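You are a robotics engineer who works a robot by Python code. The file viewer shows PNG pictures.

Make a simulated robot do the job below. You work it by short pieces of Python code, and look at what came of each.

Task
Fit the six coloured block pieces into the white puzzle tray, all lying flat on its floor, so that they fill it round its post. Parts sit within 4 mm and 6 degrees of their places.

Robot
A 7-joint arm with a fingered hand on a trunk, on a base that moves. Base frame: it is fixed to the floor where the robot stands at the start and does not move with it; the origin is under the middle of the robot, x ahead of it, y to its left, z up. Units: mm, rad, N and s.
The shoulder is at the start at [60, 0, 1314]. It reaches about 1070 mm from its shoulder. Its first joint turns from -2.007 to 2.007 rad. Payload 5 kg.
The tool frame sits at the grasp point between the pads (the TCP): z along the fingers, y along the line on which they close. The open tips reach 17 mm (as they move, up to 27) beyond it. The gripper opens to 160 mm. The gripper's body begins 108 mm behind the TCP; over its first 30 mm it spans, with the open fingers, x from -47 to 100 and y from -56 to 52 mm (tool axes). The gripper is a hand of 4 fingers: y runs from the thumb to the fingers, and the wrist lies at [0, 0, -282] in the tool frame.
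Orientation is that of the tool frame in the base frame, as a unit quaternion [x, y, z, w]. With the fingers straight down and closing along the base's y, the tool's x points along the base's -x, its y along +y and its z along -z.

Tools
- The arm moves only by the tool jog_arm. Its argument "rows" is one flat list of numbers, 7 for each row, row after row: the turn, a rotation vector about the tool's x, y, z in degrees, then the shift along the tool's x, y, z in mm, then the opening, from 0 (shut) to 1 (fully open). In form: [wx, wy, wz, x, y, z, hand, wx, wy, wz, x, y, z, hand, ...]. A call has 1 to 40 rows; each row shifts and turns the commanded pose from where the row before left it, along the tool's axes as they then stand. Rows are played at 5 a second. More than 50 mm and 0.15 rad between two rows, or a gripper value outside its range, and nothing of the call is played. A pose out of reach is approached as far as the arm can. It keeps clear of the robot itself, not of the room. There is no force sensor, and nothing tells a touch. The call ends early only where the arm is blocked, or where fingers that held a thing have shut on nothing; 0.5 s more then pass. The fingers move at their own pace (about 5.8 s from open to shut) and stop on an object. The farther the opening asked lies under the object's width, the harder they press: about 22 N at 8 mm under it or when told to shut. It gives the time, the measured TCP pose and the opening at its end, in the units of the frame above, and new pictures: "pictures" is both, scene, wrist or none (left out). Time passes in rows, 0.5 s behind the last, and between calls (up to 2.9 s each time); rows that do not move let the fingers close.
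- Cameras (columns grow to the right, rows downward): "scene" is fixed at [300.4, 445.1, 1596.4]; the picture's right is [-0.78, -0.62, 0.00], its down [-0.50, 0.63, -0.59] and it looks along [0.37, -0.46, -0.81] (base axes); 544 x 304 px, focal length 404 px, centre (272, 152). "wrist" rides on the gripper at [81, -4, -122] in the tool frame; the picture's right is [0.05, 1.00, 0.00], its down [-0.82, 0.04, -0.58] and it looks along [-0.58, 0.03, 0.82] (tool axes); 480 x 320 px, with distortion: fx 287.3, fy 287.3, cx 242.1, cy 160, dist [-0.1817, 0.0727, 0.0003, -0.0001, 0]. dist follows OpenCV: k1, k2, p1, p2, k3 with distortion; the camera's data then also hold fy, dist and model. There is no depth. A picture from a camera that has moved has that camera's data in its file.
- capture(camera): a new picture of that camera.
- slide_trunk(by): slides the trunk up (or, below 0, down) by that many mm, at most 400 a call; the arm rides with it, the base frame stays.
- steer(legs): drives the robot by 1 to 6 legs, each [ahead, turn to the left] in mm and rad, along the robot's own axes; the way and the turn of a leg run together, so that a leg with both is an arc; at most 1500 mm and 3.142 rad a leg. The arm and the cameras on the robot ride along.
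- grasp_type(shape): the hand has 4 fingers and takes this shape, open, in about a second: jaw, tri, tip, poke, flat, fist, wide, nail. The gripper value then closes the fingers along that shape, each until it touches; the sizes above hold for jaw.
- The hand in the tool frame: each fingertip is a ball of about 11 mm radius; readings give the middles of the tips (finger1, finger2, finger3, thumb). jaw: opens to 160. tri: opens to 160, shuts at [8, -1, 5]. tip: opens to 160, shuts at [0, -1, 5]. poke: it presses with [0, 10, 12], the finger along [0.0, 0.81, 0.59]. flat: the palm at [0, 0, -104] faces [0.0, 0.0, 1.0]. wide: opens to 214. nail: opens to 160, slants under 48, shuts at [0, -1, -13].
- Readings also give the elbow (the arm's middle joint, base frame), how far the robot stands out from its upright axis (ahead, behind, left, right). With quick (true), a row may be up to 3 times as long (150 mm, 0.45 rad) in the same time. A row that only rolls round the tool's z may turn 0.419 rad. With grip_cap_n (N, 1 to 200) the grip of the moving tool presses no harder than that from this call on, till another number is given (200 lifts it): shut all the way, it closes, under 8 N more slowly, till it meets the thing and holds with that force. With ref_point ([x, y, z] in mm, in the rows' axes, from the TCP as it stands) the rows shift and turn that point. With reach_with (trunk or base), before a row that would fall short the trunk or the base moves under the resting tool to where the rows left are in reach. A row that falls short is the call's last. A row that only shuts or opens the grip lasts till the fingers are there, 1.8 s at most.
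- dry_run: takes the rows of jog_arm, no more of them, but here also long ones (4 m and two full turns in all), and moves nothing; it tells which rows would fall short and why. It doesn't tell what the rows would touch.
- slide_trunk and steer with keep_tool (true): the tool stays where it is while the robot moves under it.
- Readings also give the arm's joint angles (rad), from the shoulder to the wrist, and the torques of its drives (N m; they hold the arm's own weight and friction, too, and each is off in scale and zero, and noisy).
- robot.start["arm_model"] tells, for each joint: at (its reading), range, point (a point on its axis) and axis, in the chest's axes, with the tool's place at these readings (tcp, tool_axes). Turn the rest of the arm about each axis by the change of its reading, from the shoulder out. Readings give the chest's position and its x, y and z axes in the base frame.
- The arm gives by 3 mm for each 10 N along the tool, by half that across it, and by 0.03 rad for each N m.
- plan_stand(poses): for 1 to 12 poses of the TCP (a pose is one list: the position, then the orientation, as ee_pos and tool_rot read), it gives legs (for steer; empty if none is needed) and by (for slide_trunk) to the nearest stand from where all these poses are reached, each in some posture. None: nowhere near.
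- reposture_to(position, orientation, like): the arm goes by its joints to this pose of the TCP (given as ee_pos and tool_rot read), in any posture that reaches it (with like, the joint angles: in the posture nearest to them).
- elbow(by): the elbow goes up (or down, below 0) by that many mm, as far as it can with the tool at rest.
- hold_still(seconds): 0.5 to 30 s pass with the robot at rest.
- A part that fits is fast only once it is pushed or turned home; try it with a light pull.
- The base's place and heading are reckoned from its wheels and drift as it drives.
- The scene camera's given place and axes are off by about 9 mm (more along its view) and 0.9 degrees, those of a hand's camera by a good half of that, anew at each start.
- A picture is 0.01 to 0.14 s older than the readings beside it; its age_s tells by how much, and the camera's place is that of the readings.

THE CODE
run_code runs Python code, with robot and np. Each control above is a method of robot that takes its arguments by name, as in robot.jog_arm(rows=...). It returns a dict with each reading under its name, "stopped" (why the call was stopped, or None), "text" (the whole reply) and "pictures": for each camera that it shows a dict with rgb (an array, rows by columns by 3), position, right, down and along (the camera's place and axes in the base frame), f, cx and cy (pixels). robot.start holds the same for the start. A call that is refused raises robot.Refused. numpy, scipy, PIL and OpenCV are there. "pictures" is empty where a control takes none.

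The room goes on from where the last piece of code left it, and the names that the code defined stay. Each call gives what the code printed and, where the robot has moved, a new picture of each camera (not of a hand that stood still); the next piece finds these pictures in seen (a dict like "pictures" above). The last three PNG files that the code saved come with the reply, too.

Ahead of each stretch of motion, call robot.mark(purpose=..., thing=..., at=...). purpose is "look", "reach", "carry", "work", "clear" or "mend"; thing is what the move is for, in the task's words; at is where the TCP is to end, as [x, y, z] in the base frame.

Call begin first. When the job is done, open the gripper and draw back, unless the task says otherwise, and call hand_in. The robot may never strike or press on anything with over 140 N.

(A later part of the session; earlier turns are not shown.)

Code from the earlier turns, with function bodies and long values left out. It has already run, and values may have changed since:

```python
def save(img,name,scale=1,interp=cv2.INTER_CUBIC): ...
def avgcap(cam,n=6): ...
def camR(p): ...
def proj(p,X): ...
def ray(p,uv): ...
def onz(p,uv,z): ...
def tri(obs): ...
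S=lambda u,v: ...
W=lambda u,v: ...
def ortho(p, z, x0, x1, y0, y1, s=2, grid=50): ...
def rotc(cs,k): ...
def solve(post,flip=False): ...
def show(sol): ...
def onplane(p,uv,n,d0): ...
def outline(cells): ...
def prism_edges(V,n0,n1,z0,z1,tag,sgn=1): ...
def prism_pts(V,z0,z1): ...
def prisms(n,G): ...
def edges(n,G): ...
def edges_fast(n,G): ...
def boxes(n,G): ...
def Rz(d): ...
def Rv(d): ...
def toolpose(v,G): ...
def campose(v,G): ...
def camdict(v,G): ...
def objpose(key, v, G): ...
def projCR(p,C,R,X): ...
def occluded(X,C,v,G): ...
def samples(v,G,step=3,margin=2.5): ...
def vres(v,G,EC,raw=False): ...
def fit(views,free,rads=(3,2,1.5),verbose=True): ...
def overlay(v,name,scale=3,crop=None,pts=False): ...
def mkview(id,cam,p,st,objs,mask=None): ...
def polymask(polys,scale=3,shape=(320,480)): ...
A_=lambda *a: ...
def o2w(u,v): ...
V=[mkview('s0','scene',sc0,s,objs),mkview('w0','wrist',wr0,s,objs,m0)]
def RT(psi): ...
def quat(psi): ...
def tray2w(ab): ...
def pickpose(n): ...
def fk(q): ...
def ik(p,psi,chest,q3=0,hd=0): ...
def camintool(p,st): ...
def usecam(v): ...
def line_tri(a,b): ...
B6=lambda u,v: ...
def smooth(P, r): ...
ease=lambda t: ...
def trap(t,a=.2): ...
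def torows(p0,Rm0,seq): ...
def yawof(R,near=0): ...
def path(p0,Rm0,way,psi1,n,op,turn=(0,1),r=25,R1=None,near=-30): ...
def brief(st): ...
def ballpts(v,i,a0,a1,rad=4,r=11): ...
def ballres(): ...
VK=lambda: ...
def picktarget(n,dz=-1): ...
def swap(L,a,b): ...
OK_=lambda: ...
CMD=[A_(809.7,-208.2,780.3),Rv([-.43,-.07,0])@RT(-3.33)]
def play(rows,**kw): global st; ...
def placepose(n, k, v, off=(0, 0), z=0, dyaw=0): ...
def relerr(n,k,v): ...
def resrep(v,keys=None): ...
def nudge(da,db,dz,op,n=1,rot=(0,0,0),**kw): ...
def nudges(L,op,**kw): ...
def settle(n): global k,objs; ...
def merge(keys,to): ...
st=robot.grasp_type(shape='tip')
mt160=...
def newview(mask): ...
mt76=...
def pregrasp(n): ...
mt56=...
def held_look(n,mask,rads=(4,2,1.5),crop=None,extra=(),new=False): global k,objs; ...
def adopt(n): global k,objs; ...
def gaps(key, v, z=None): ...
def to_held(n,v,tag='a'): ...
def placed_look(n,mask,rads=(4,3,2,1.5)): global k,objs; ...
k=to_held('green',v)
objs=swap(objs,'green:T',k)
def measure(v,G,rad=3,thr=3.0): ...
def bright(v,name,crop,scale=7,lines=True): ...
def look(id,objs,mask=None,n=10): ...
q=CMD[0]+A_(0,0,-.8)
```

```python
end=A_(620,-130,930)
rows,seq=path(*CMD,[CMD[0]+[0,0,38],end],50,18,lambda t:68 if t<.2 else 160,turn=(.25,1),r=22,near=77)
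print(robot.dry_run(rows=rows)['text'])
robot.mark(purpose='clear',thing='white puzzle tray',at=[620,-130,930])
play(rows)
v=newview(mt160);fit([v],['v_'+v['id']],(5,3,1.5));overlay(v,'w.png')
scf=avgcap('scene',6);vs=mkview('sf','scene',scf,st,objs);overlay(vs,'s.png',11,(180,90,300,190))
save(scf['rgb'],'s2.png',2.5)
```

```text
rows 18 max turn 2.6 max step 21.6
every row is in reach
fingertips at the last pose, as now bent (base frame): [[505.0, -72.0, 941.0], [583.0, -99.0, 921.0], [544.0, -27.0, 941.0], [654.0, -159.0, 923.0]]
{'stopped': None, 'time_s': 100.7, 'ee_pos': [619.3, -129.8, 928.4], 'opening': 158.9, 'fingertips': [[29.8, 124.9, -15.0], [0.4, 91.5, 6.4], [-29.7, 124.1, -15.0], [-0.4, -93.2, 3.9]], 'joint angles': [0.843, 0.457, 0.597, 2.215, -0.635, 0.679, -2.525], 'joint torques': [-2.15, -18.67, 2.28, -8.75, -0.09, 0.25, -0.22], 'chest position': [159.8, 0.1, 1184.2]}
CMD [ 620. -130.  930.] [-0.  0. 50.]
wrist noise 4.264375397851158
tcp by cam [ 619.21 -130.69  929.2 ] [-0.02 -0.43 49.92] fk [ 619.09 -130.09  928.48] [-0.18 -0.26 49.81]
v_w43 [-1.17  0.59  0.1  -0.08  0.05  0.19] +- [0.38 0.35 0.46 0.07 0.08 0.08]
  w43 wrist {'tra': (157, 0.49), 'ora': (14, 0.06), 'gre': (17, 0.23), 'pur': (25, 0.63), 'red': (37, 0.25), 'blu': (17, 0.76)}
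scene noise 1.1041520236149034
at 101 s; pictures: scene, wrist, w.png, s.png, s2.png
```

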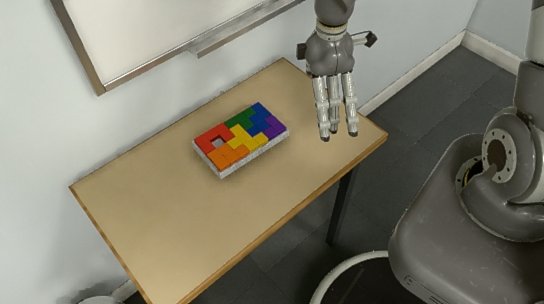

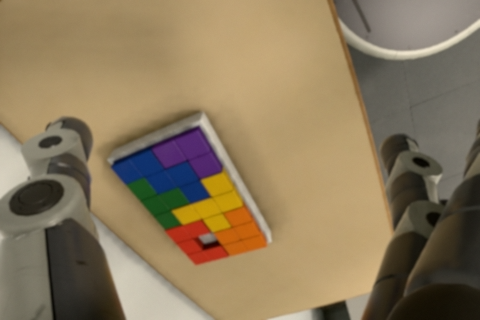

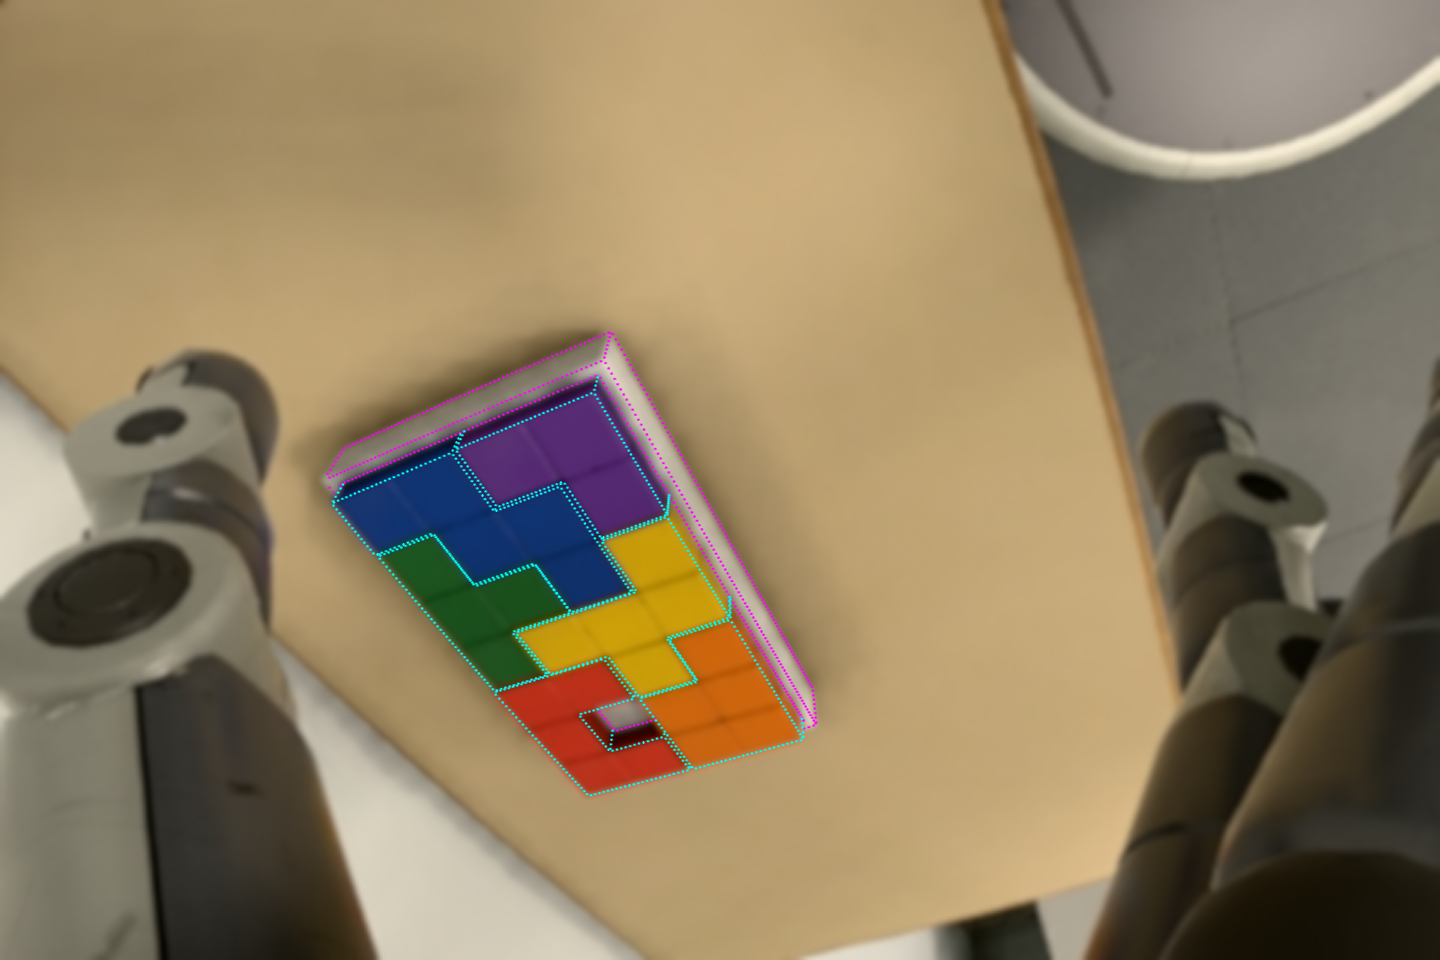

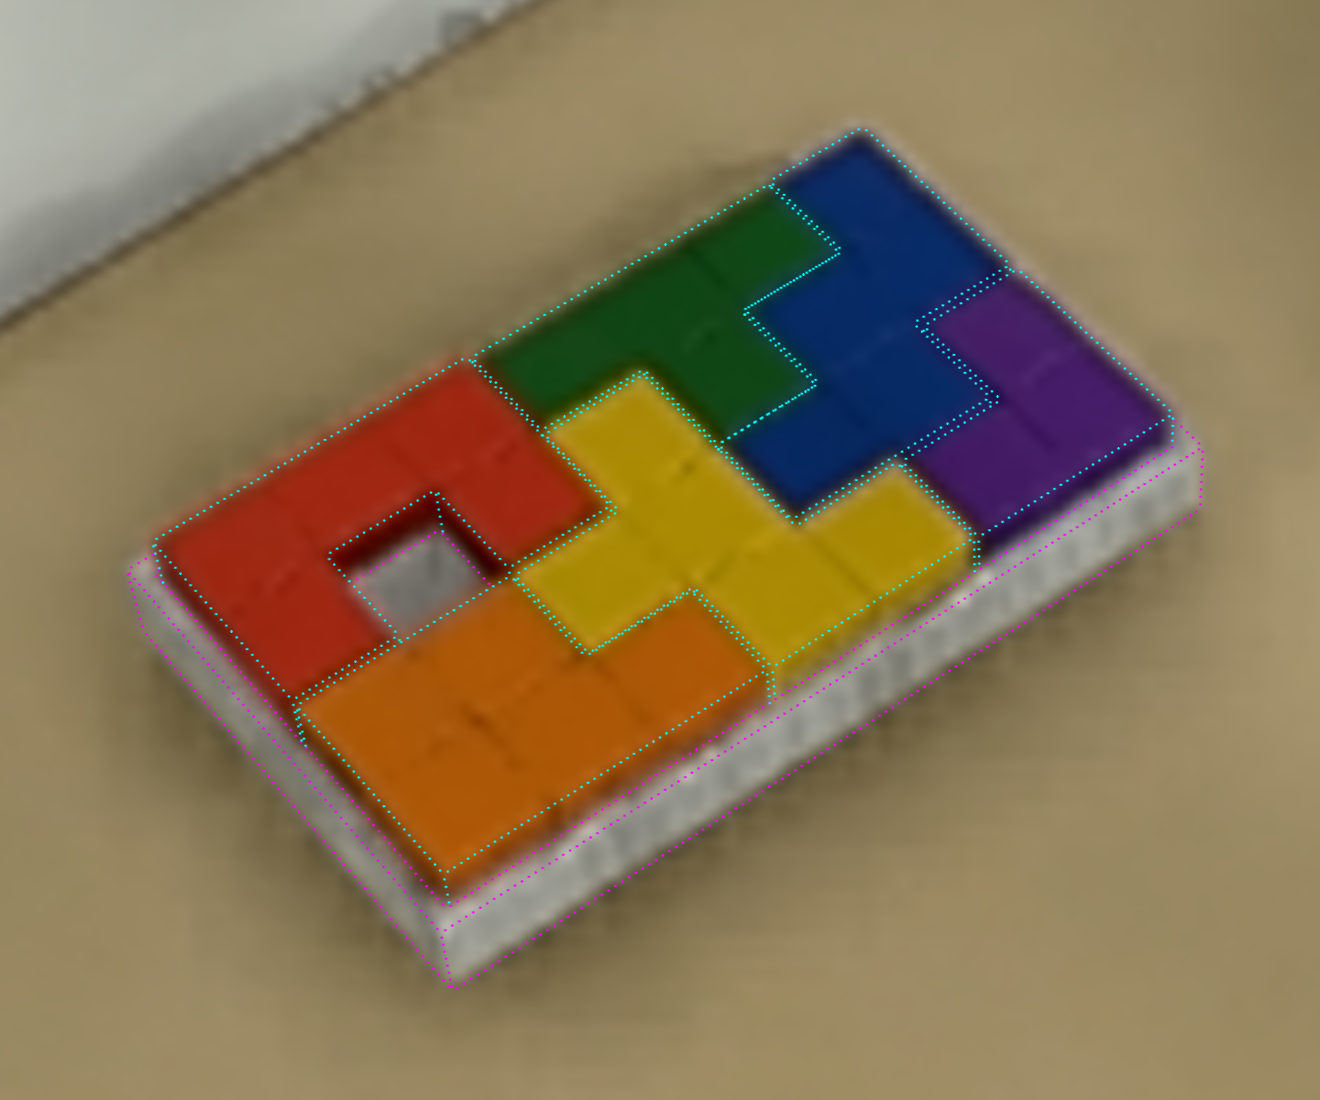

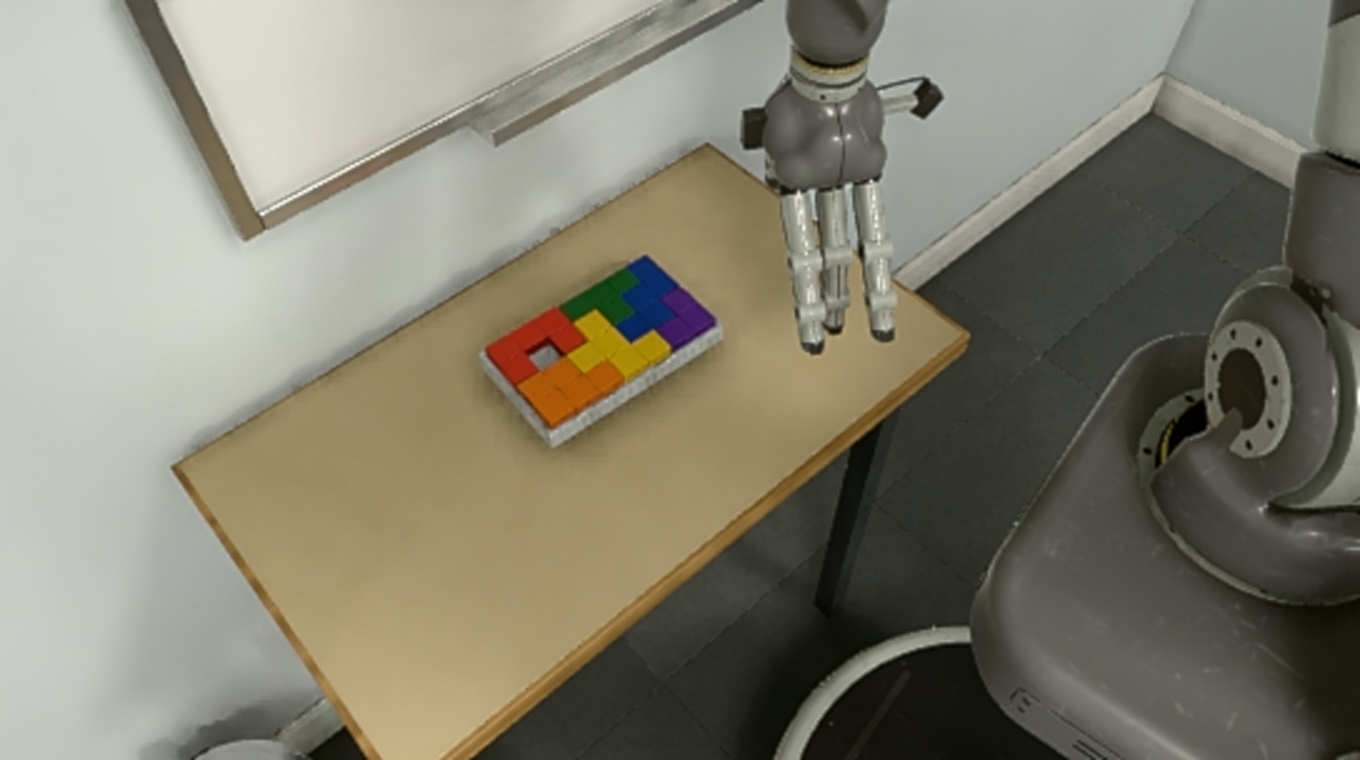

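Request:
hand_in()

```text
Handed in.
```

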